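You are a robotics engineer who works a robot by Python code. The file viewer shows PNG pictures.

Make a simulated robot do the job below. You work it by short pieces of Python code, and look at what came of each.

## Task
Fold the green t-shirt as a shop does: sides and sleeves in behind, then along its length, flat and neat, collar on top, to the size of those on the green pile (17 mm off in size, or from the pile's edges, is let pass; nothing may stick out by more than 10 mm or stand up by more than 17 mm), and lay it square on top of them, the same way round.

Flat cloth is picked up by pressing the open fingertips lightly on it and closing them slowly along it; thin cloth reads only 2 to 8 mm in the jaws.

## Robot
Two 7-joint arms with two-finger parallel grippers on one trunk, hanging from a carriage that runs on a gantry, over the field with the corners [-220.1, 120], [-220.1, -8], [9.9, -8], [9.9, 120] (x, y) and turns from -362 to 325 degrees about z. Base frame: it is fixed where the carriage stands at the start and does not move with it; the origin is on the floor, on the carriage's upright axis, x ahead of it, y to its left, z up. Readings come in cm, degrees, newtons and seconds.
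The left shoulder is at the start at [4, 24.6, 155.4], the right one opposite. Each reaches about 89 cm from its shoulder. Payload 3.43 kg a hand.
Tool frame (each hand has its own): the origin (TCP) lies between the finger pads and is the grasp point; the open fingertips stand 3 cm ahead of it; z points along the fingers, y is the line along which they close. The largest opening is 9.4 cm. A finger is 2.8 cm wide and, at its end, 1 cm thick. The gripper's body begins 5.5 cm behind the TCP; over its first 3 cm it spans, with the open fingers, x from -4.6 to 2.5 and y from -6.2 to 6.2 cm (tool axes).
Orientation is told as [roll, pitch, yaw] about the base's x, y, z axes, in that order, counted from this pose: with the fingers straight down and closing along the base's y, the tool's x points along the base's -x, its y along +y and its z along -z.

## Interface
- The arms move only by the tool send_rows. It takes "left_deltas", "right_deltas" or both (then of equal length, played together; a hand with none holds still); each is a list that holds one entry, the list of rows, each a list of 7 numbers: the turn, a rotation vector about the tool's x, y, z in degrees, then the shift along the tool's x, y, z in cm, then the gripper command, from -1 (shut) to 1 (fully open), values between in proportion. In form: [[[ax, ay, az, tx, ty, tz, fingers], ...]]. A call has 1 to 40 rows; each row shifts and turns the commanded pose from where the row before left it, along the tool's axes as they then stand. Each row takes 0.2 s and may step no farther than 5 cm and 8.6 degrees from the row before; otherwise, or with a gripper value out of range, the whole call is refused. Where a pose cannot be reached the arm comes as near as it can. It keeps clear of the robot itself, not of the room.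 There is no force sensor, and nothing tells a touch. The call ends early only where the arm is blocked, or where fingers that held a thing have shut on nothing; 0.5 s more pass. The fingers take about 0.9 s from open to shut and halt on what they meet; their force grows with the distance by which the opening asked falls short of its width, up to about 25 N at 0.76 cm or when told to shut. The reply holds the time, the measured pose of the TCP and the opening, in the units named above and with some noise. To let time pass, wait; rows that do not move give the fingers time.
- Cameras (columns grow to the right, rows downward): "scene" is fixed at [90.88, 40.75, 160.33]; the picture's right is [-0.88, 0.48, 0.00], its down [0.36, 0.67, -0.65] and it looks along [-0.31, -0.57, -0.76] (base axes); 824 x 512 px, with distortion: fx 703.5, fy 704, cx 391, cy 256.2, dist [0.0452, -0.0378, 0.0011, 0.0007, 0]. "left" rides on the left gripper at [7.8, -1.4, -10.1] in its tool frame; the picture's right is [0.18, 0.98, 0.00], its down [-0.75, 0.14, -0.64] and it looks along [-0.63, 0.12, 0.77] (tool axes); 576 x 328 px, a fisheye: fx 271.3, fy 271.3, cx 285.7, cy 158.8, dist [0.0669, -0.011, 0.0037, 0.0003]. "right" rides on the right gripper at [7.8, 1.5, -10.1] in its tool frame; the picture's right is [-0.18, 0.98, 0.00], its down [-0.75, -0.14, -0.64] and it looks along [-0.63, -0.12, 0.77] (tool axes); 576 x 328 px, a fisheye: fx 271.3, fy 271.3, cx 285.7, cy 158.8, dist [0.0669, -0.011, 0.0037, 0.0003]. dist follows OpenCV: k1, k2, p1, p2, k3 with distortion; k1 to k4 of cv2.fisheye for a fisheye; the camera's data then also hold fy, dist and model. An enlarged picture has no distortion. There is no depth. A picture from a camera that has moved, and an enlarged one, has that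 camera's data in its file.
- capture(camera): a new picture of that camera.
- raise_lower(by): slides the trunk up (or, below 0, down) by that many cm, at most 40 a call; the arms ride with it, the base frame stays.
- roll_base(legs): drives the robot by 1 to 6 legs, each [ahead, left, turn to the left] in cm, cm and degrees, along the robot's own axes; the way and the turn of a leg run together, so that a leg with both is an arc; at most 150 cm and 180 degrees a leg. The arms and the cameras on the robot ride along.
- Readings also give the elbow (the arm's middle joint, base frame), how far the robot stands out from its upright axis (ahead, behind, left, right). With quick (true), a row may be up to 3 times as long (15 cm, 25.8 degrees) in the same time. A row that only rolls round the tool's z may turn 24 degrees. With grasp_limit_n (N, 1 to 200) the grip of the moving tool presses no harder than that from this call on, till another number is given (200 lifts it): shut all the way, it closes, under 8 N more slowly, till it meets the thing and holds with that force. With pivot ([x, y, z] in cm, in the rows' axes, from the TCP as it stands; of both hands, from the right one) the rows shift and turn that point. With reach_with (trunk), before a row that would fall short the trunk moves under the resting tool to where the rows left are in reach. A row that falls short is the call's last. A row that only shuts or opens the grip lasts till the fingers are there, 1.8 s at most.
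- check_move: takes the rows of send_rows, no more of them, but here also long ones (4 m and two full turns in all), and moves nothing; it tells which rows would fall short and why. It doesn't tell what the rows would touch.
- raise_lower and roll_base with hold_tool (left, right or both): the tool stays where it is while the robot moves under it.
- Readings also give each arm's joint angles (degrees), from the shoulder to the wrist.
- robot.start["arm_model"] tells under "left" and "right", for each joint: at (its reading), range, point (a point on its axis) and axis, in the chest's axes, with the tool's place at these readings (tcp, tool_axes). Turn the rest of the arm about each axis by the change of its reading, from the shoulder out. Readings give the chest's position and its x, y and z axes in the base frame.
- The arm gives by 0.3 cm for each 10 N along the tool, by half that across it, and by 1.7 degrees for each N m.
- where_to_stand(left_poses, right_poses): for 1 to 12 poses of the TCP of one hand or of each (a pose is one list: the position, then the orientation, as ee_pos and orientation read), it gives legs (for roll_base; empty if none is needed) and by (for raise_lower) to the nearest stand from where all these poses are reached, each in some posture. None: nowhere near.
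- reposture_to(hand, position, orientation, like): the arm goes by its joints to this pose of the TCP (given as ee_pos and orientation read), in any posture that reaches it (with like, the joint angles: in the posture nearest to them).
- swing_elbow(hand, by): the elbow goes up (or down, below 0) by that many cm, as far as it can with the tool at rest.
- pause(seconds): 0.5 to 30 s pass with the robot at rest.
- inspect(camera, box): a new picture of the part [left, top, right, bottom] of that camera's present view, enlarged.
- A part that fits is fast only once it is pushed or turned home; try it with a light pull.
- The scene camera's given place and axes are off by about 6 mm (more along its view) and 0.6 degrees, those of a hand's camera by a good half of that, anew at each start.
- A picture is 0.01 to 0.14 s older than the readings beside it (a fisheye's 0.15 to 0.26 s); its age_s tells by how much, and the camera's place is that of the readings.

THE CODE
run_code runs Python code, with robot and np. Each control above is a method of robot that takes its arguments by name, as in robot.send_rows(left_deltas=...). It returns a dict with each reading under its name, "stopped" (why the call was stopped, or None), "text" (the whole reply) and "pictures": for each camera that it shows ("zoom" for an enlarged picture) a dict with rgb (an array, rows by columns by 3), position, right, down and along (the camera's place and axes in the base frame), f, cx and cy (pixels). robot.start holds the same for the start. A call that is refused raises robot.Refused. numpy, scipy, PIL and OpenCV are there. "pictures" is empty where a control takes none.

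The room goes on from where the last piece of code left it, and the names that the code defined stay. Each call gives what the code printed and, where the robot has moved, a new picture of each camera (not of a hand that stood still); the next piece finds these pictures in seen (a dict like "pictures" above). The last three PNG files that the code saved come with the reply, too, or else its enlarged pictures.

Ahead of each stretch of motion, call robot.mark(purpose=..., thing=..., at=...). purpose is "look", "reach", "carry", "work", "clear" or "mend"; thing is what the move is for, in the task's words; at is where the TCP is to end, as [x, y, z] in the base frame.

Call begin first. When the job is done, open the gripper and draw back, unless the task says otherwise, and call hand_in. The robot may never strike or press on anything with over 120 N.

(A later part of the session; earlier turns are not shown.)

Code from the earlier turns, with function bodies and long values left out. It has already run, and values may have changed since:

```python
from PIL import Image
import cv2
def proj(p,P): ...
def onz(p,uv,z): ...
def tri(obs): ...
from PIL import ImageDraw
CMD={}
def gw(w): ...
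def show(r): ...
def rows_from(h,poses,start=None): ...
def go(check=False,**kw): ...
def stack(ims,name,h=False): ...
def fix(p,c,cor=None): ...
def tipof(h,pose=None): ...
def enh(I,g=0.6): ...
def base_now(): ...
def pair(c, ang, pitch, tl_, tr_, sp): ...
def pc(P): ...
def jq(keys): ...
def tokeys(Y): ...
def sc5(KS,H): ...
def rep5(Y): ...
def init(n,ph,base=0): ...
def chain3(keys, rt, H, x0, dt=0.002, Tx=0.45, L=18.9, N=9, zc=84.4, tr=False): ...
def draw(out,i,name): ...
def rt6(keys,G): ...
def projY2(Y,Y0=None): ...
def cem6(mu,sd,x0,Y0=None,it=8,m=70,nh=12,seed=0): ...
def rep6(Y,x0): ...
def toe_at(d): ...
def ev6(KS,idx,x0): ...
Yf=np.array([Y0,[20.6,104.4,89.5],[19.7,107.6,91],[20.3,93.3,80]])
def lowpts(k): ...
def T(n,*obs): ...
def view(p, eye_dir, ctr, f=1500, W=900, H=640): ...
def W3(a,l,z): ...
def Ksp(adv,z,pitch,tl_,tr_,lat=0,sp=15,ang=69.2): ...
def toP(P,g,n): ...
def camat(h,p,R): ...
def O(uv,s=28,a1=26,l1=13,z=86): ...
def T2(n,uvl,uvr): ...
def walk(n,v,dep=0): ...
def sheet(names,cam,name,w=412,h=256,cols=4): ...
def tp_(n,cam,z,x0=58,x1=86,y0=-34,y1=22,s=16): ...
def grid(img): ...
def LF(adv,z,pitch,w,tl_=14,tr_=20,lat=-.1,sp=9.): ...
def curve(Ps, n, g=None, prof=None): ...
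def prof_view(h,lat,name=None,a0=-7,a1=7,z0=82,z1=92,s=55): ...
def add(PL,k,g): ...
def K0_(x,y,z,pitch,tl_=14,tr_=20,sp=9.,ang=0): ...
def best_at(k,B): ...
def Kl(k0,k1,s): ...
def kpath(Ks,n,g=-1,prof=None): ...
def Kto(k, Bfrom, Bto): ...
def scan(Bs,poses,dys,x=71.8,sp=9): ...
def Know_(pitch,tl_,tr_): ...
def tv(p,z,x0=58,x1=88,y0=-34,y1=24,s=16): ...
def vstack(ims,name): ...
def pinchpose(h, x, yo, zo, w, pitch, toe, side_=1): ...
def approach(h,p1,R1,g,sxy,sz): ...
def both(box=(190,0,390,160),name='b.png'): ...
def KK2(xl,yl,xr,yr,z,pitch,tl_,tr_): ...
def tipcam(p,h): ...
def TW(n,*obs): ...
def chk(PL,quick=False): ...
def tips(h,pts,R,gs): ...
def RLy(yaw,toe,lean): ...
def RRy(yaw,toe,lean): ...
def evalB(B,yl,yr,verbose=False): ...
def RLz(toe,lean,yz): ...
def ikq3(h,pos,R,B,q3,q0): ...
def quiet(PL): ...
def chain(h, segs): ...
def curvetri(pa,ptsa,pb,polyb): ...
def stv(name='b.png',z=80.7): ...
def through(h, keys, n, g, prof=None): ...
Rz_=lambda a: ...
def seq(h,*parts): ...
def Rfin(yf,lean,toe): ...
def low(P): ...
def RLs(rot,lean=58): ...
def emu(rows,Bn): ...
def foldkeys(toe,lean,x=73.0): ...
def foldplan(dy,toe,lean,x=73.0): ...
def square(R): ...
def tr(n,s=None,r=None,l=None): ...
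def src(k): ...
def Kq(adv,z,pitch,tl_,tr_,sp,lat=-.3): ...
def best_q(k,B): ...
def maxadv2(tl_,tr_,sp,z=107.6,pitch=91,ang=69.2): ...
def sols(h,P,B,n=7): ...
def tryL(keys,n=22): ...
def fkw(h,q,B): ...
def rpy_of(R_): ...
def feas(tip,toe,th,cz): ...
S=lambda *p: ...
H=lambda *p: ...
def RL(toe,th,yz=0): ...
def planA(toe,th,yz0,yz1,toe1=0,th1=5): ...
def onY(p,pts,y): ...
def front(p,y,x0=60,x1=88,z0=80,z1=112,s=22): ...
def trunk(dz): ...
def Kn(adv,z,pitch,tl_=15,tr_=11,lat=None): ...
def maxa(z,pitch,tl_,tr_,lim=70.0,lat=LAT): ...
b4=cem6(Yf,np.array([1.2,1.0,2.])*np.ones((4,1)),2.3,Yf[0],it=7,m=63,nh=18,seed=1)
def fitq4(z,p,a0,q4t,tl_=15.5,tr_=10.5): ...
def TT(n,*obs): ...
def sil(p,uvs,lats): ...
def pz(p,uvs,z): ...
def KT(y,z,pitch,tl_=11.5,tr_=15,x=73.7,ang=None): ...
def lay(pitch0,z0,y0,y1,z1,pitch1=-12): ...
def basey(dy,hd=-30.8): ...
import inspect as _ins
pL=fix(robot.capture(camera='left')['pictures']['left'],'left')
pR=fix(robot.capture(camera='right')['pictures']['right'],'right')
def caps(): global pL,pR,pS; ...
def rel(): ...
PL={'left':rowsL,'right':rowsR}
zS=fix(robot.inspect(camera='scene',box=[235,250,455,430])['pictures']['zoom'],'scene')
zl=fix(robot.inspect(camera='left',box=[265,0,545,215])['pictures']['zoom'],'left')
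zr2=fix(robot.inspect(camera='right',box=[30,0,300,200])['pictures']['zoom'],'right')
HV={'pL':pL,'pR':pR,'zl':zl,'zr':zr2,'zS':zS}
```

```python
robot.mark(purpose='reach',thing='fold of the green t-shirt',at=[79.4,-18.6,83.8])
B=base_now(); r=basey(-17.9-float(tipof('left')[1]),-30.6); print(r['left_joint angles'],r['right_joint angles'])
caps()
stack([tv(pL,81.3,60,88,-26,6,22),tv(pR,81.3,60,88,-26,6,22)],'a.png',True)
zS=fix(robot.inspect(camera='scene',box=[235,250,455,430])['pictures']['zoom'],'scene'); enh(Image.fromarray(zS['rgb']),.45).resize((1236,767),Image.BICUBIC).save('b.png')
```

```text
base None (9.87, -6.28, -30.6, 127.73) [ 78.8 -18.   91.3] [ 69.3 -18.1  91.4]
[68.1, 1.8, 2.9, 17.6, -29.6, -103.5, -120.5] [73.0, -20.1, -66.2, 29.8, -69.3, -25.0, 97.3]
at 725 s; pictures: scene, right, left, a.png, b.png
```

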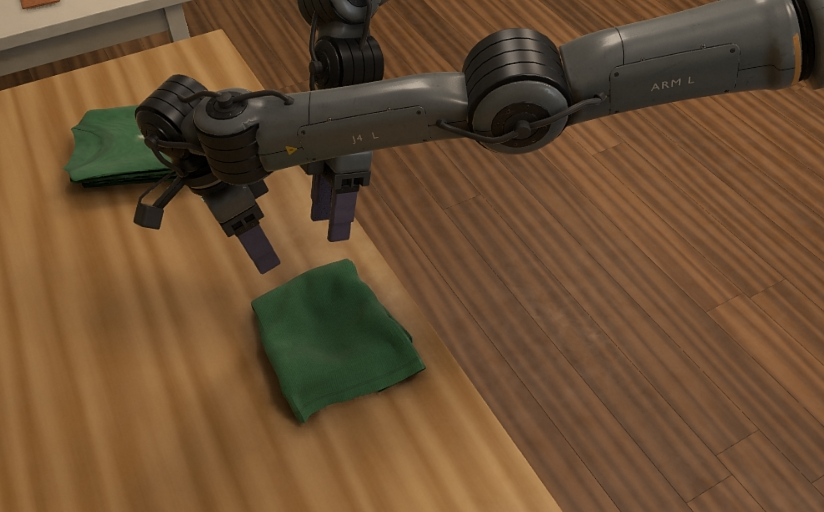

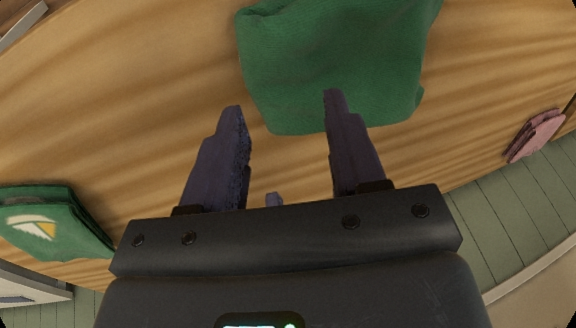

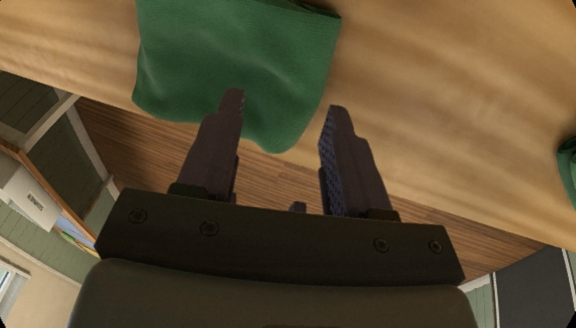

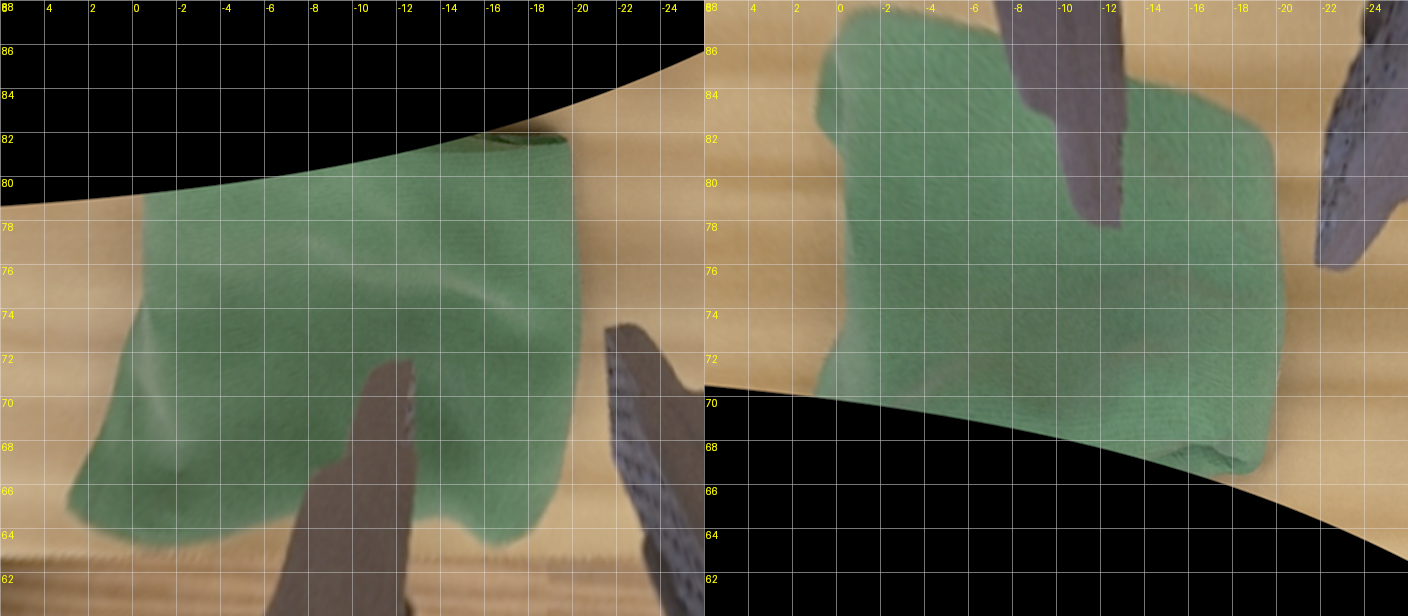

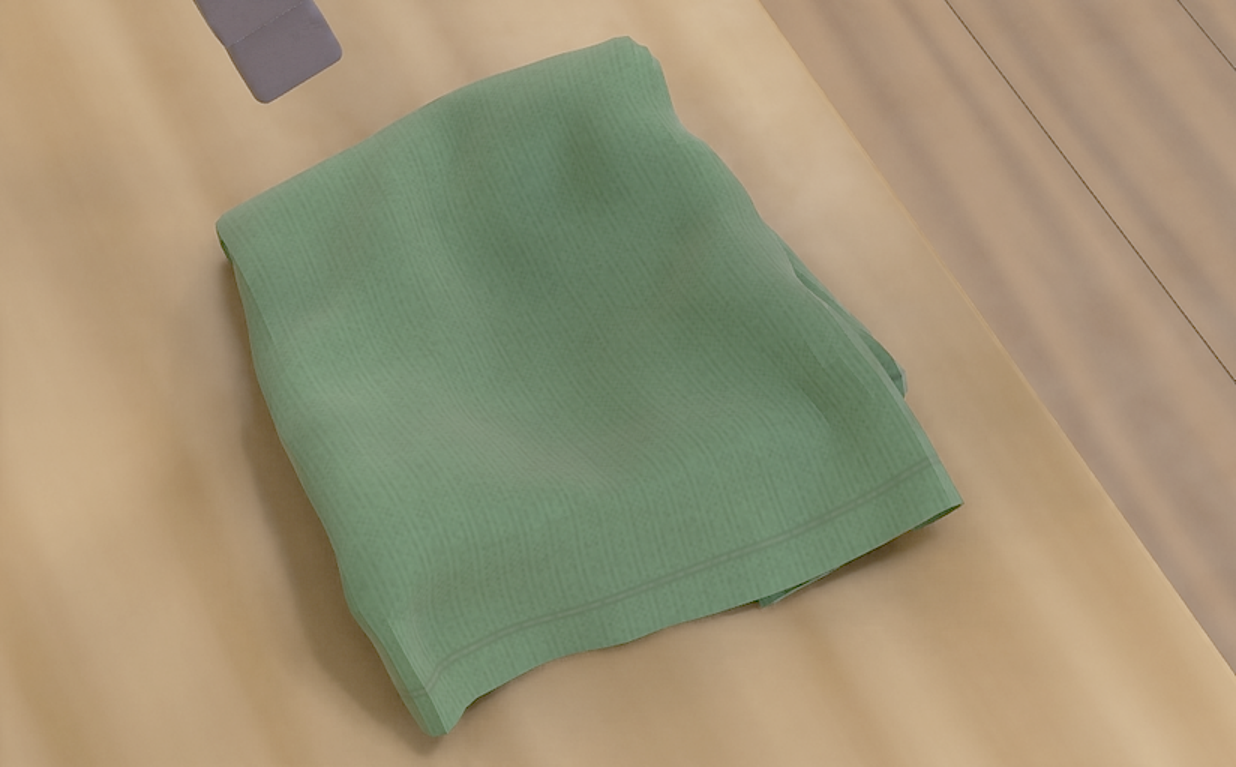

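```python
zl2=fix(robot.inspect(camera='left',box=[120,0,350,170])['pictures']['zoom'],'left')
zr3=fix(robot.inspect(camera='right',box=[225,0,455,150])['pictures']['zoom'],'right')
zS2=fix(robot.inspect(camera='scene',box=[245,255,430,425])['pictures']['zoom'],'scene')
def ortho(p,z,x0,x1,y0,y1,s):
    xs=np.arange(x0,x1,1/s); ys=np.arange(y0,y1,1/s); XX,YY=np.meshgrid(xs,ys,indexing='ij')
    uv=proj(p,np.c_[XX.ravel(),YY.ravel(),np.full(XX.size,z)]).astype(np.float32)
    g=p['rgb'][...,1].astype(np.float32)
    m=((p['rgb'][...,1].astype(int)-p['rgb'][...,0])>12).astype(np.float32)
    return cv2.remap(g,uv[:,0].reshape(XX.shape),uv[:,1].reshape(XX.shape),cv2.INTER_LINEAR),cv2.remap(m,uv[:,0].reshape(XX.shape),uv[:,1].reshape(XX.shape),cv2.INTER_LINEAR)
def sweep(views,pairs,zs,box=(64,84,-22,3),s=16,s1=.9,s2=5,win=11):
    out=[]
    for z in zs:
        ims=[]
        for p in views:
            g,m=ortho(p,z,*box,s); g=np.log(g+5); b=cv2.GaussianBlur(g,(0,0),s1)-cv2.GaussianBlur(g,(0,0),s2); m=cv2.erode((m>.9).astype(np.uint8),np.ones((15,15),np.uint8)).astype(np.float32); ims.append((b*m,m))
        sc=0
        for i,j in pairs:
            a,b=ims[i][0],ims[j][0]; m=ims[i][1]*ims[j][1]; G=lambda v:cv2.GaussianBlur(v*m,(0,0),win)
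            sc=sc+G(a*b)/np.sqrt(G(a*a)*G(b*b)+1e-12)*(G(np.ones_like(a))>.4)
        out.append(sc)
    return np.array(out)
zs_=np.arange(80,86.01,.1)
V=[HV['zl'],HV['zr'],zl2,zr3,zS2]
SC=sweep(V,[(0,2),(1,3),(0,1),(2,3),(0,4),(2,4),(1,4),(3,4)],zs_)
ims=[]
for x in (68,71,74,77,80):
    i=int((x-64)*16); im=np.clip(SC[::-1,i,:]/2.0,0,1); I=Image.fromarray((im*255).astype(np.uint8)).resize((1200,183)).convert('RGB'); d=ImageDraw.Draw(I); d.text((2,2),'x=%d'%x,fill='yellow')
    for z in range(81,86): d.line([(0,(86.05-z)*30),(1200,(86.05-z)*30)],fill=(80,0,0)); d.text((30,(86.05-z)*30-10),str(z),fill='red')
    for y in range(-20,3,2): d.text(((y+22)*48,170),str(y),fill='cyan')
    ims.append(I)
stack(ims,'a.png')
```

```text
at 725 s; pictures: a.png
```

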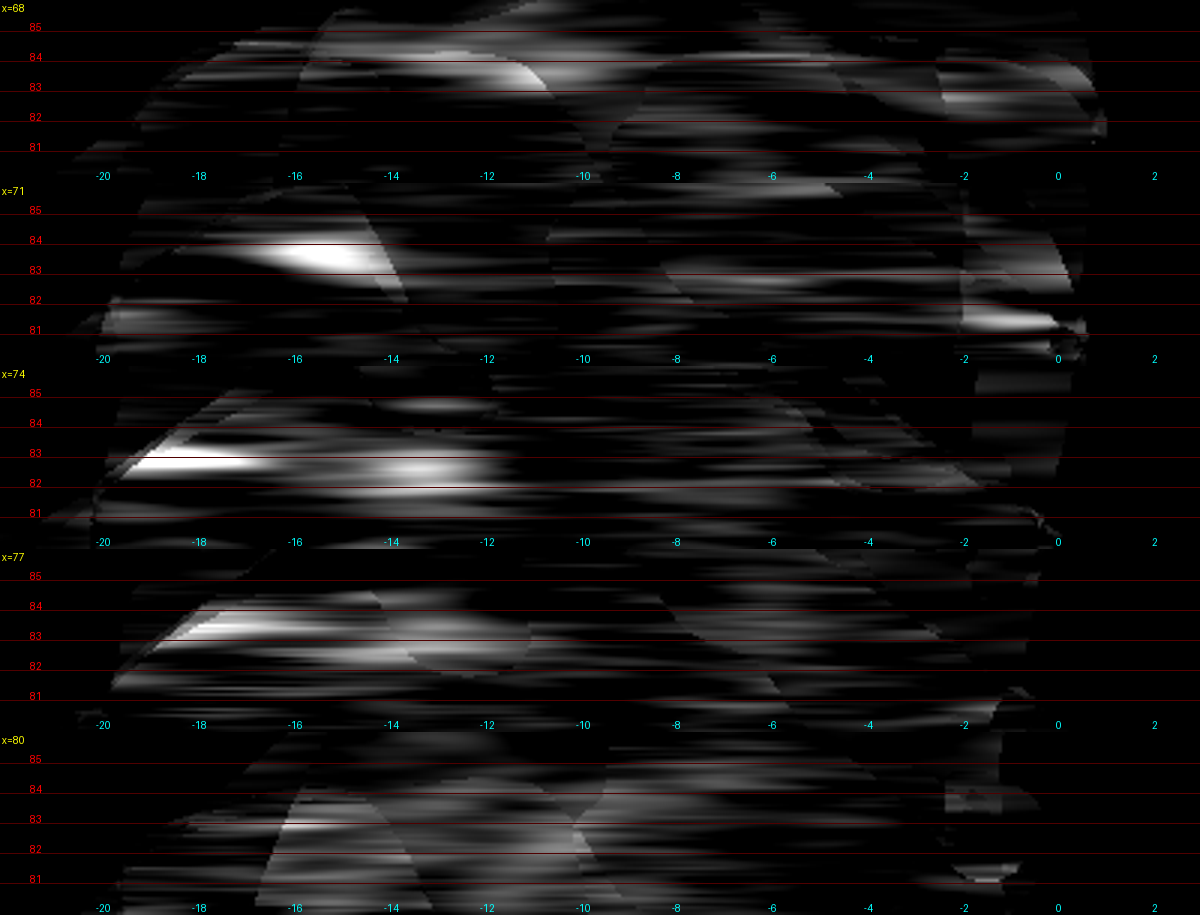

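```python
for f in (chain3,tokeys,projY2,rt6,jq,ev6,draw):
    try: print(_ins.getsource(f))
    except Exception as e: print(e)
print(Yf); print(b4[1]); print(tokeys(Yf))
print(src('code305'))
```

```text
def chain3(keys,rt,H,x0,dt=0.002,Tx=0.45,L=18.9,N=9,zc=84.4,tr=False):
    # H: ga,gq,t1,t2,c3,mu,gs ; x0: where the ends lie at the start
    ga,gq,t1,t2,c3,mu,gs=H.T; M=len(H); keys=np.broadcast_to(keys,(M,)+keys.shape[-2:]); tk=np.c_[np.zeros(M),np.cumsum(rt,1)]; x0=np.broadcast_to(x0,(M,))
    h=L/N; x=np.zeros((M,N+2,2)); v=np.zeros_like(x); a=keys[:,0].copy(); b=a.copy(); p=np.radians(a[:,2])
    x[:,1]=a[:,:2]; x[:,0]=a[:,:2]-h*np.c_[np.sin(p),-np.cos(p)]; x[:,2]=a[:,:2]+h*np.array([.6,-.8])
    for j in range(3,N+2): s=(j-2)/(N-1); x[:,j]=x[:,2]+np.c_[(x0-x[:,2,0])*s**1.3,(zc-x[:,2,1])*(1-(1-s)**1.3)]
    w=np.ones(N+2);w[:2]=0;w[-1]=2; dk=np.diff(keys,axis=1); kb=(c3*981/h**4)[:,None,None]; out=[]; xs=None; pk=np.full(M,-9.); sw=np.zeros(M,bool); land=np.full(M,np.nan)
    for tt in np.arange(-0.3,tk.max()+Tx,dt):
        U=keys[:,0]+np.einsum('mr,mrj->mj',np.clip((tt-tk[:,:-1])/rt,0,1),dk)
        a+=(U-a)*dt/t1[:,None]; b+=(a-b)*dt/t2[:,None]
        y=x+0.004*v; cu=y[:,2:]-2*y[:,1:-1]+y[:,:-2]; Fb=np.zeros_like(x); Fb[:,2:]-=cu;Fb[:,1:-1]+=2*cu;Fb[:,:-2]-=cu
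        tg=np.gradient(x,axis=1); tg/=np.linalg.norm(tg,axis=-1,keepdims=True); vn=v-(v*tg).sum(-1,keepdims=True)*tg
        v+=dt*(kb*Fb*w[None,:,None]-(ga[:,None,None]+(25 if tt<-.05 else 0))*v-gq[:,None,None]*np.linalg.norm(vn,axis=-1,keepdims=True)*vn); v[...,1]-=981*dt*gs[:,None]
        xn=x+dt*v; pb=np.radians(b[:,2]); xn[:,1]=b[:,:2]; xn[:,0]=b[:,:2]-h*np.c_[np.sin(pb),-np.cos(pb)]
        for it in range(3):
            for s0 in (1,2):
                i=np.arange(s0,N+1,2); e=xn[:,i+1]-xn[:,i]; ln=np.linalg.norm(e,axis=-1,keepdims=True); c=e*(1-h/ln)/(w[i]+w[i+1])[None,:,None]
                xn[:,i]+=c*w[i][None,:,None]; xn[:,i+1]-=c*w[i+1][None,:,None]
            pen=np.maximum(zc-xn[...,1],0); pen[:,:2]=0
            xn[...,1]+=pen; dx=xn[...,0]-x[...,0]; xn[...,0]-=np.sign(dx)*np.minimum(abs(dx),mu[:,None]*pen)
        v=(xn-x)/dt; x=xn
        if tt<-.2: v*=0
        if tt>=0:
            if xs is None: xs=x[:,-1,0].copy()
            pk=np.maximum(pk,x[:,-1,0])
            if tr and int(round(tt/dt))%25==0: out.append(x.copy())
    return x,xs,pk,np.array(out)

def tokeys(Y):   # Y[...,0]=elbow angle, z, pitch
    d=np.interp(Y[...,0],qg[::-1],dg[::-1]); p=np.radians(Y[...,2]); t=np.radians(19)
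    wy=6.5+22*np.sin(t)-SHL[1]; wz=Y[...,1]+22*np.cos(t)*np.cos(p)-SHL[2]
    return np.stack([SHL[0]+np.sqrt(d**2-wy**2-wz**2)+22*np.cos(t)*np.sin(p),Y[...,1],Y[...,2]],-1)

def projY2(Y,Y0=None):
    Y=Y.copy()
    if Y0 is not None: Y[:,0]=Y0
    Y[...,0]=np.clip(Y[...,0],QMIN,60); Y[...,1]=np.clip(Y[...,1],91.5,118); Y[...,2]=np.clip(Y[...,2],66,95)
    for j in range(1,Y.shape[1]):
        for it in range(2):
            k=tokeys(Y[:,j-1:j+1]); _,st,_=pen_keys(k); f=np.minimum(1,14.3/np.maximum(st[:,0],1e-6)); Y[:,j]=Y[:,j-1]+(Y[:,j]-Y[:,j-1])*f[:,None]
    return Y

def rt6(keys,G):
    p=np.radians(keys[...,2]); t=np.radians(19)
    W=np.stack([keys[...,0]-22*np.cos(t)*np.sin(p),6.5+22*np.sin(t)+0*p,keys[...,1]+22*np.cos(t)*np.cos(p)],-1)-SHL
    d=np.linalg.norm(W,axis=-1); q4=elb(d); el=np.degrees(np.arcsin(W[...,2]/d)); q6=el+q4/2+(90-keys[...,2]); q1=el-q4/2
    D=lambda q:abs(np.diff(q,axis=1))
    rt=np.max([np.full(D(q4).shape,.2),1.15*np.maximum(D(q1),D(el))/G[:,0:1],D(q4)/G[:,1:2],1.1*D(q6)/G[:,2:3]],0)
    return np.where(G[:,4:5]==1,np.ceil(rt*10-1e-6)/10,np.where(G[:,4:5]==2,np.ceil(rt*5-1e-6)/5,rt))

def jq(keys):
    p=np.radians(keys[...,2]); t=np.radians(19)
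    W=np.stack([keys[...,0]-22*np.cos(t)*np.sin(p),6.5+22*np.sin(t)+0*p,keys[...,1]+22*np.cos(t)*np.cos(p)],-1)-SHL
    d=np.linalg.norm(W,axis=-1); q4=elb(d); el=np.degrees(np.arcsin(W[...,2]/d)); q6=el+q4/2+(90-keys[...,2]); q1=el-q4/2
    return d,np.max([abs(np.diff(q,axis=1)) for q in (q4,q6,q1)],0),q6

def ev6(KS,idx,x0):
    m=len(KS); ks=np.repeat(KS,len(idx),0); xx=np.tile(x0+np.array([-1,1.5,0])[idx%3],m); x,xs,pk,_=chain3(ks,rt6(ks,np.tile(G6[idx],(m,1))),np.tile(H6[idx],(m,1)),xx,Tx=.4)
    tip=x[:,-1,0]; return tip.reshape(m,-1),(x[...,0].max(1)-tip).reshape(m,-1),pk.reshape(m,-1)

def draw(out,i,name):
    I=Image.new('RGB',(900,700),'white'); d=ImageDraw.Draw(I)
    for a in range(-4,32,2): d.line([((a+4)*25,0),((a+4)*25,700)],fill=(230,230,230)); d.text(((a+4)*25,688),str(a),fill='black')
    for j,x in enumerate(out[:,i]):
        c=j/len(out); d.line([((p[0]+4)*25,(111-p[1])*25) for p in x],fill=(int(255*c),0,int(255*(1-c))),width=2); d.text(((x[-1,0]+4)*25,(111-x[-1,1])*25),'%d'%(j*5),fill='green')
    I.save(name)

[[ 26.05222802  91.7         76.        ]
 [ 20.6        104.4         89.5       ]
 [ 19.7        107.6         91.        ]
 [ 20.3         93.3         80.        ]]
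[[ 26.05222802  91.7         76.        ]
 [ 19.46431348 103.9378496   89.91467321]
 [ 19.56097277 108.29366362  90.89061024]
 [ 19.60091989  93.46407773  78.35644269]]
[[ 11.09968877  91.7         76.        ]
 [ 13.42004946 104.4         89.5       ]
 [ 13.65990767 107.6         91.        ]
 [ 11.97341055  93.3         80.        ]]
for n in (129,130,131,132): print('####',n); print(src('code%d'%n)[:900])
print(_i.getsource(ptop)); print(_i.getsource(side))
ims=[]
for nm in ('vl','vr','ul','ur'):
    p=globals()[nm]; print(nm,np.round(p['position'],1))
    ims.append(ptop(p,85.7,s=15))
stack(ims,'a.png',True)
at 725 s; pictures: none, as the robot has not moved
```

```python
B=base_now(); YC=-17.45
Pp=pair(*K0_(74.05,YC,90.9,-12,12,16,9.5,0.3))
PLa={h:through(h,[(Pp[h][0]+3*Pp[h][1][:,2]+[0,0,0 if h=='left' else .05],Pp[h][1])],4,gw(5.8)) for h in Pp}
print(chk(PLa))
for dz in (-8.9,-9.4):
    Pq=pair(*K0_(74.05,YC,80.87,-12,12,16,9.5,0.3))
    PLt={h:emu([Pq[h][:2]+(0,)],(B[0],B[1],B[2],B[3]+dz)) for h in Pq}
    print(dz,robot.check_move(**{h+'_deltas':[rows_from(h,PLt[h])] for h in PLt})['text'][:200])
```

```text
every row is in reach {'left': (0.3, 0.1), 'right': (0.3, 0.1)}
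True
-8.9 every row is in reach
-9.4 every row is in reach
at 725 s; pictures: scene
```

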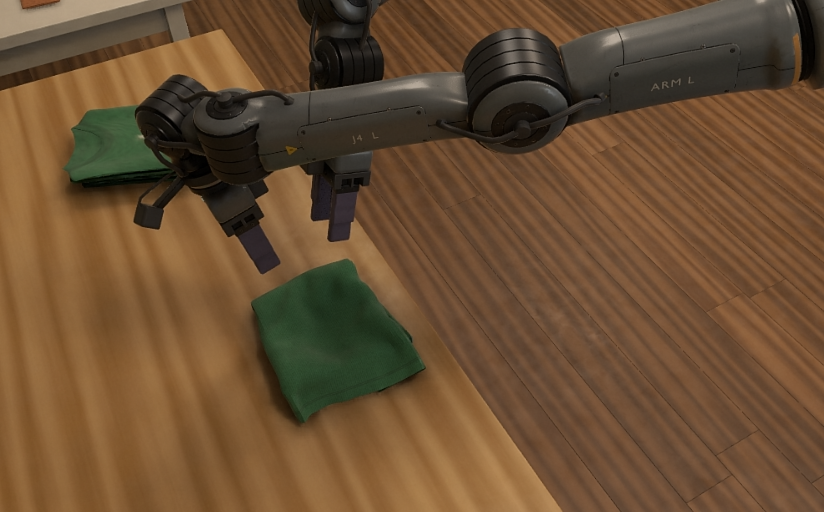

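```python
robot.mark(purpose='reach',thing='fold of the green t-shirt',at=[79.4,-18.05,83.85])
r=go(**PLa); r=trunk(-8.9)
Pp=pair(*K0_(74.05,YC,81.0,-12,12,16,9.5,0.3))
PL={h:through(h,[(Pp[h][0]+3*Pp[h][1][:,2]+[0,0,0 if h=='left' else .05],Pp[h][1])],4,gw(5.8)) for h in Pp}
if not r['stopped'] and chk(PL):
    r=go(**PL); za,zb=both((170,0,410,200),'a.png')
    zS=fix(robot.inspect(camera='scene',box=[235,250,455,430])['pictures']['zoom'],'scene'); enh(Image.fromarray(zS['rgb']),.45).resize((1236,767),Image.BICUBIC).save('b.png')
```

```text
t 726.5 stopped None chest [9.86, -6.32, 127.73] base [10.04, -6.41, -30.6]
  left [79.41, -18.1, 93.75] [-12.1, -11.6, -177.3] w 5.79 q [66.9, 2.2, 3.9, 19.1, -32.1, -104.1, -118.9]
  right [68.47, -18.12, 93.76] [12.4, -15.6, -3.3] w 5.82 q [72.7, -21.0, -66.4, 28.8, -68.6, -25.0, 97.0]
  err left [-0.02 -0.07 -0.02]
  err right [-0.01 -0.04 -0.01]
trunk None (9.91, -6.34, -30.6, 118.87) [ 78.9 -17.5  82.1] [ 69.3 -17.5  82.1]
every row is in reach {'left': (0.4, 0.1), 'right': (0.4, 0.1)}
t 729.6 stopped None chest [9.9, -6.34, 118.87] base [10.04, -6.41, -30.6]
  left [79.36, -18.06, 83.94] [-12.6, -11.7, -176.8] w 5.79 q [67.3, 2.3, 2.1, 16.8, -29.4, -102.1, -120.6]
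  right [68.49, -18.12, 83.99] [12.3, -15.7, -2.8] w 5.82 q [72.2, -21.3, -67.7, 27.8, -67.5, -24.0, 95.9]
  err left [-0.07 -0.03  0.07]
  err right [ 0.01 -0.04  0.12]
at 730 s; pictures: scene, right, left, a.png, b.png
```

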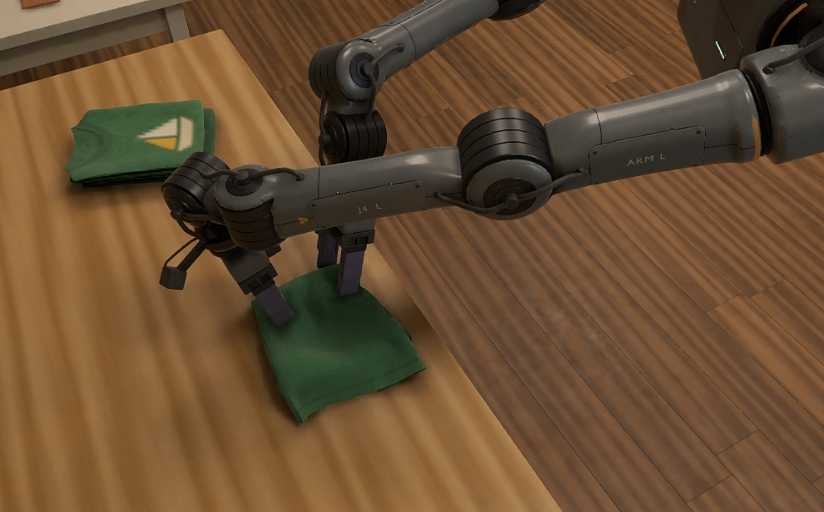

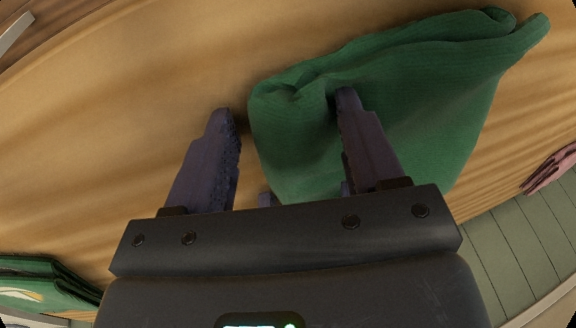

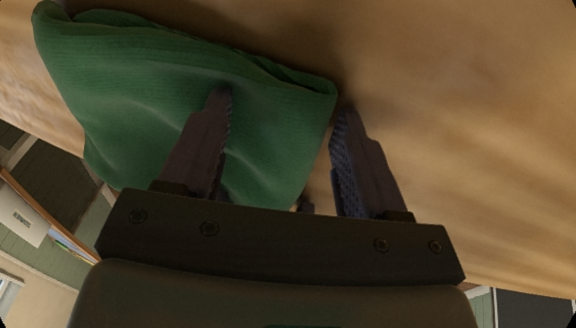

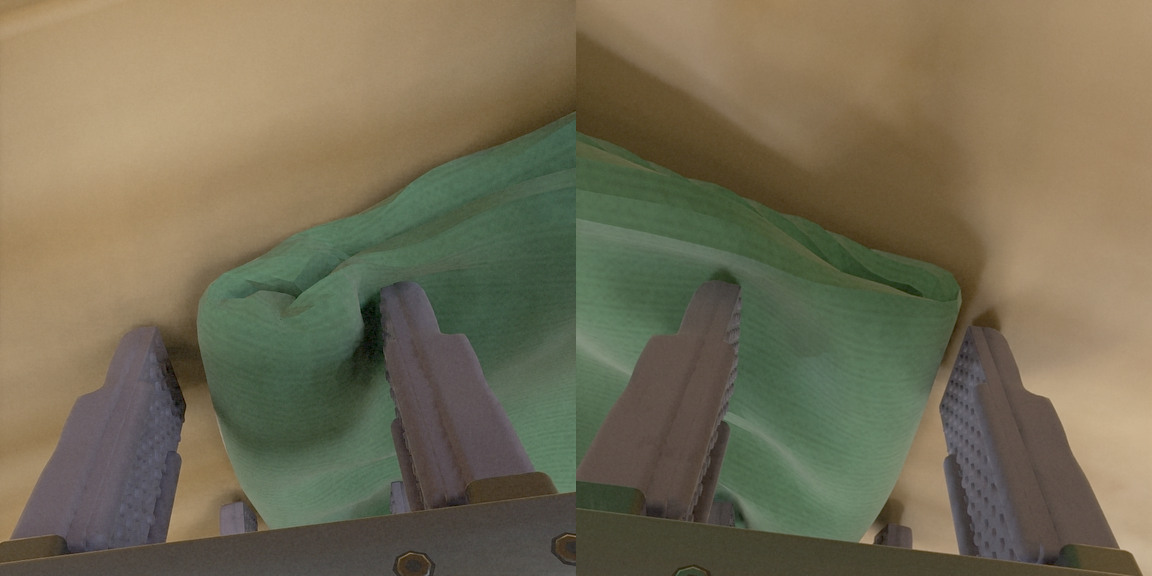

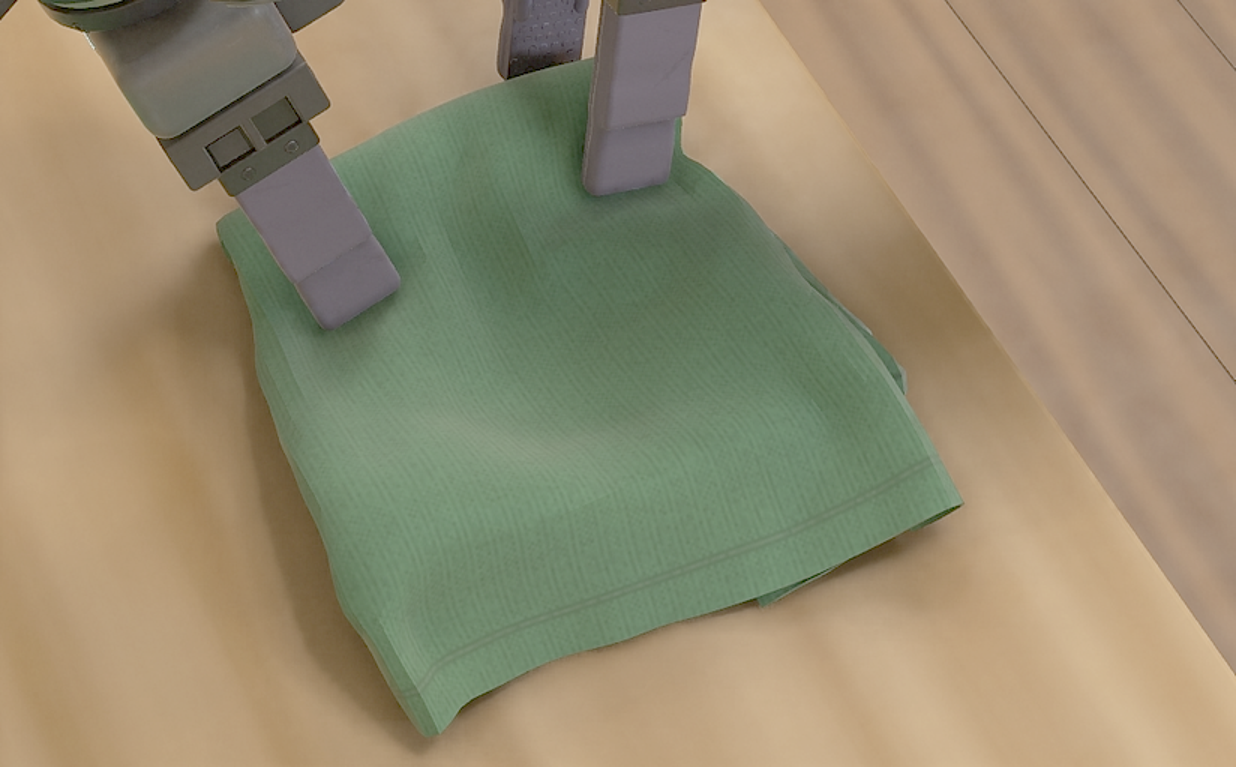

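```python
zS0=zS
PL={}
for h in ('left','right'):
    p,R_=CMD[h]; U=np.array([0,0,1.]); e=-.05
    PL[h]=[(p+(z+e)*U,R_,gw(w)) for z,w in ((-.03,5.8),(-.07,5.1),(-.13,4.5),(-.13,4.0),(-.13,3.5))]
r=go(**PL); za,zb=both((170,0,410,200),'a.png')
zS=fix(robot.inspect(camera='scene',box=[235,250,455,430])['pictures']['zoom'],'scene'); enh(Image.fromarray(zS['rgb']),.45).resize((1236,767),Image.BICUBIC).save('b.png')
```

```text
t 732.2 stopped None chest [9.91, -6.34, 118.86] base [10.04, -6.41, -30.6]
  left [79.44, -18.03, 83.69] [-12.5, -11.5, -176.7] w 3.45 q [67.3, 2.3, 1.7, 16.5, -28.8, -101.5, -121.0]
  right [68.48, -18.08, 83.75] [12.4, -15.8, -2.8] w 3.39 q [71.9, -21.0, -67.7, 28.3, -67.1, -24.1, 95.9]
  err left [ 0.01  0.   -0.  ]
  err right [ 0.   -0.    0.06]
at 733 s; pictures: scene, right, left, a.png, b.png
```

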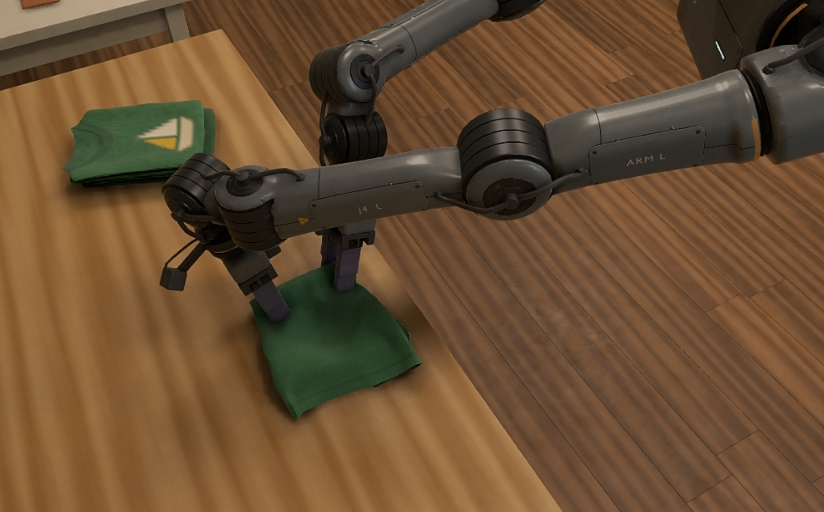

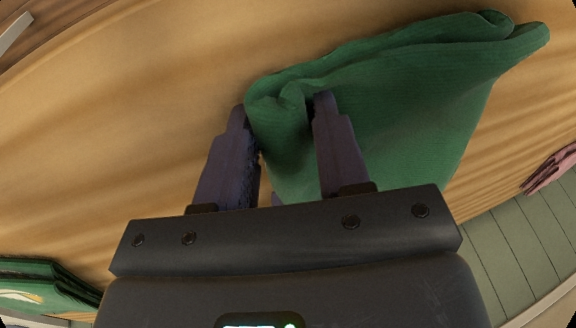

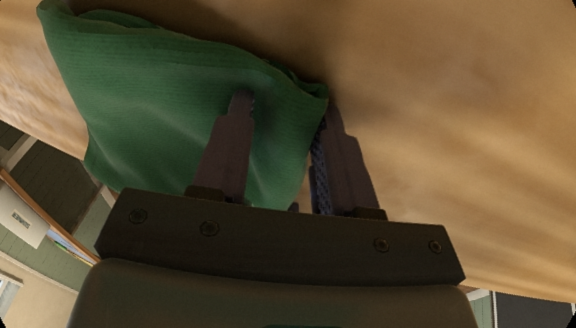

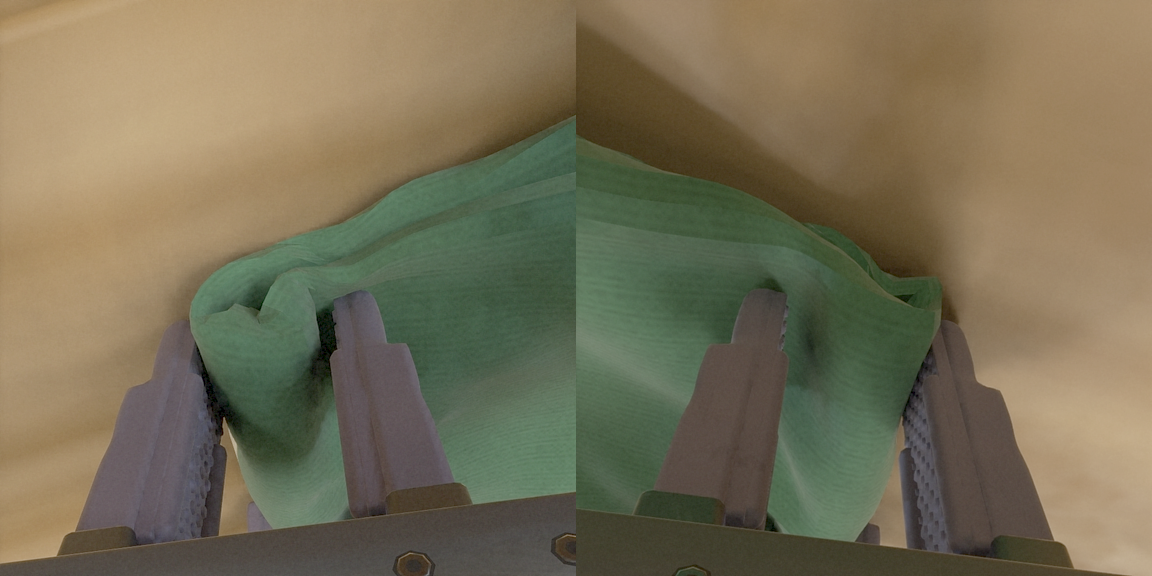

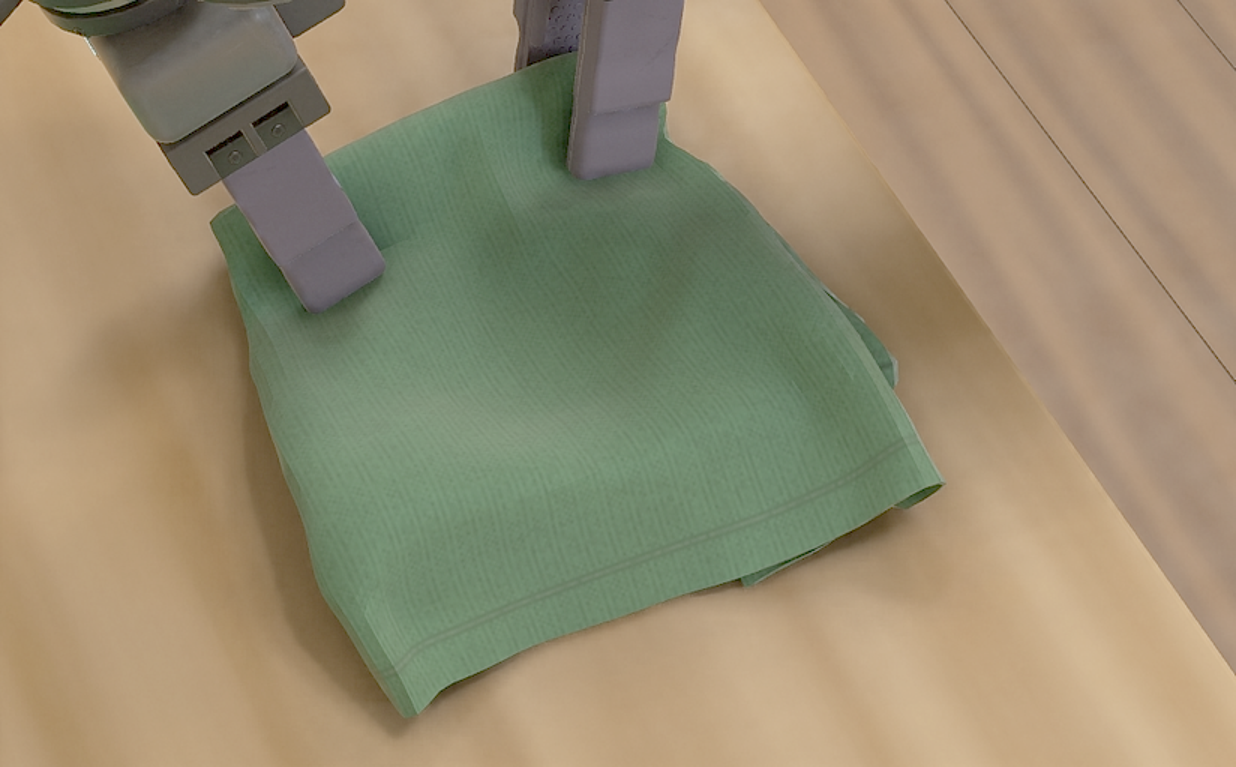

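```python
zS1=zS
PL={}
for h in ('left','right'):
    p,R_=CMD[h]; U=np.array([0,0,1.])
    PL[h]=[(p+(z+.04)*U,R_,gw(w)) for z,w in ((0,2.8),(0.15,2.8),(0.15,2.2),(0.38,2.2),(0.38,1.6),(0.38,0),(0.38,0))]
r=go(**PL); za,zb=both((190,0,390,200),'a.png')
zS=fix(robot.inspect(camera='scene',box=[235,250,455,430])['pictures']['zoom'],'scene'); enh(Image.fromarray(zS['rgb']),.45).resize((1236,767),Image.BICUBIC).save('b.png')
```

```text
t 735.8 stopped None chest [9.9, -6.3, 118.87] base [10.04, -6.41, -30.6]
  left [79.38, -17.96, 84.08] [-12.6, -11.8, -176.7] w 0.84 q [67.6, 2.3, 2.3, 16.5, -30.0, -102.2, -120.1]
  right [68.5, -18.0, 84.23] [12.5, -15.8, -2.7] w 0.87 q [72.3, -21.1, -67.4, 28.4, -67.7, -24.1, 96.1]
  err left [-0.05  0.07 -0.03]
  err right [0.02 0.08 0.12]
at 736 s; pictures: scene, right, left, a.png, b.png
```

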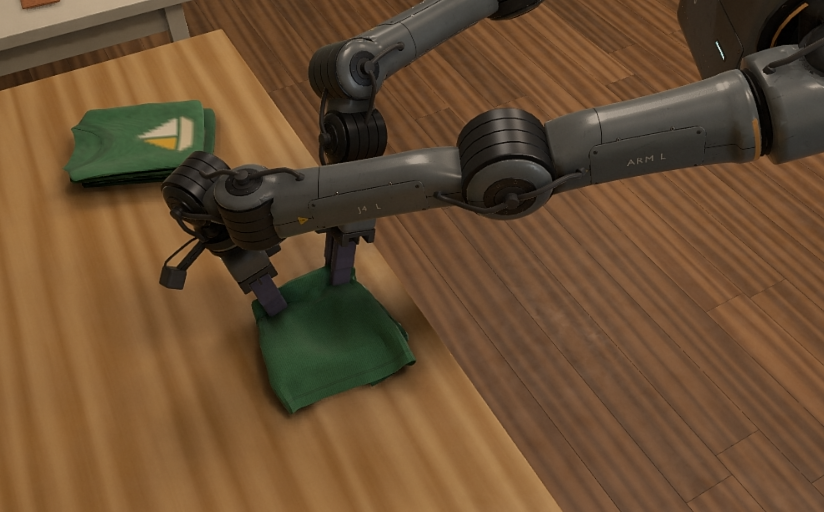

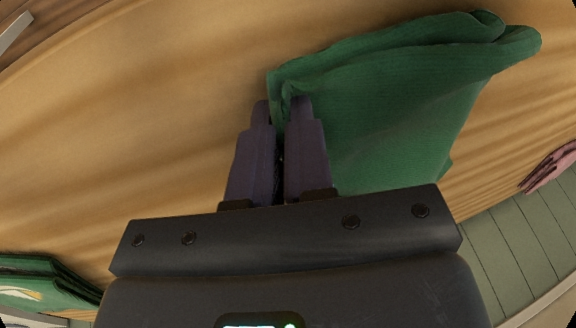

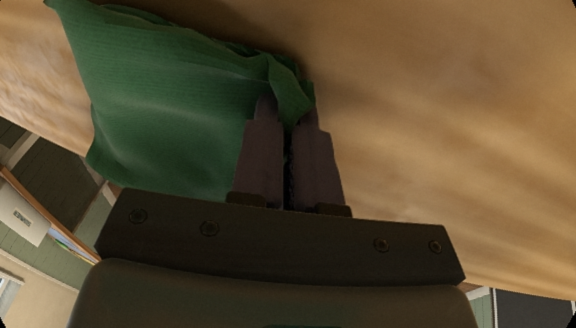

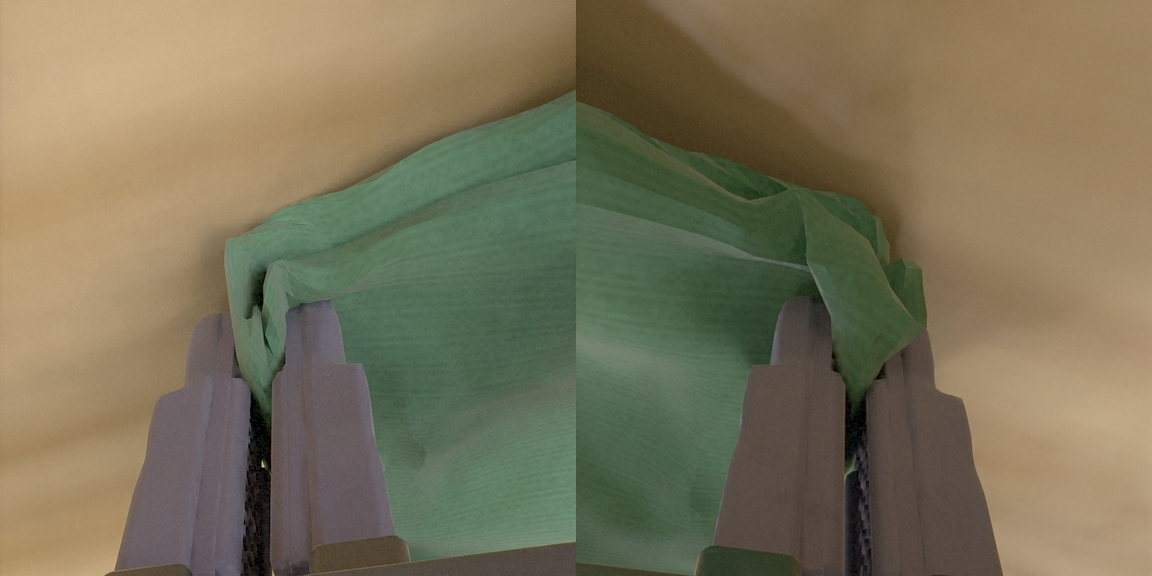

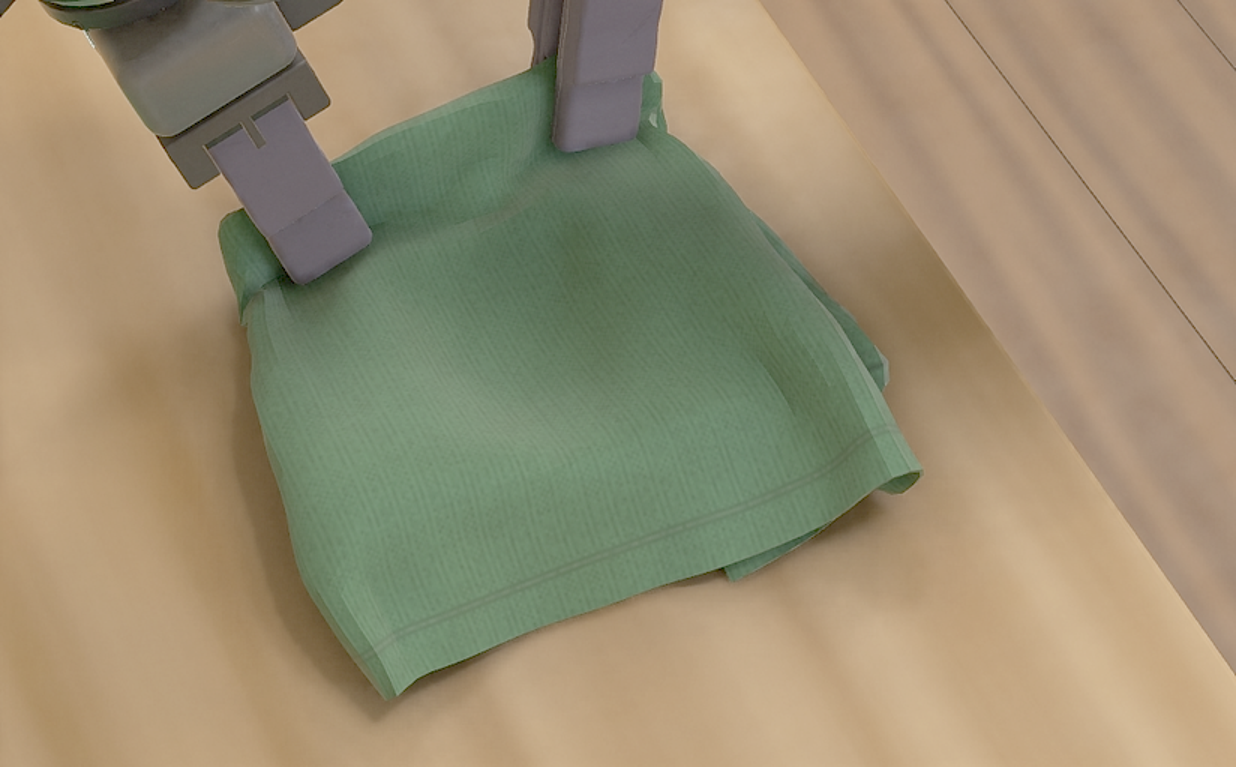

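```python
robot.mark(purpose='carry',thing='green t-shirt',at=[79.4,-18.0,108.6])
r=trunk(24.5); show(r)
zS=fix(robot.inspect(camera='scene',box=[180,120,450,370])['pictures']['zoom'],'scene'); enh(Image.fromarray(zS['rgb']),0.45).resize((1236,767),Image.BICUBIC).save('b.png')
za,zb=both((170,0,410,200),'a.png')
caps(); front(zS,-16.5).save('c.png')
```

```text
trunk None (9.87, -6.32, -30.6, 143.29) [ 78.7 -17.4 105.6] [ 69.2 -17.5 105.6]
t 739.5 stopped None chest [9.87, -6.32, 143.29] base [10.04, -6.41, -30.6]
  left [79.36, -18.02, 108.42] [-12.5, -11.8, -176.8] w 0.81 q [67.2, 2.2, 2.3, 17.2, -29.0, -102.4, -121.0]
  right [68.42, -18.07, 108.46] [12.3, -15.7, -2.7] w 0.84 q [71.9, -21.0, -66.9, 28.4, -67.6, -24.9, 95.7]
at 740 s; pictures: scene, right, left, b.png, a.png, c.png
```

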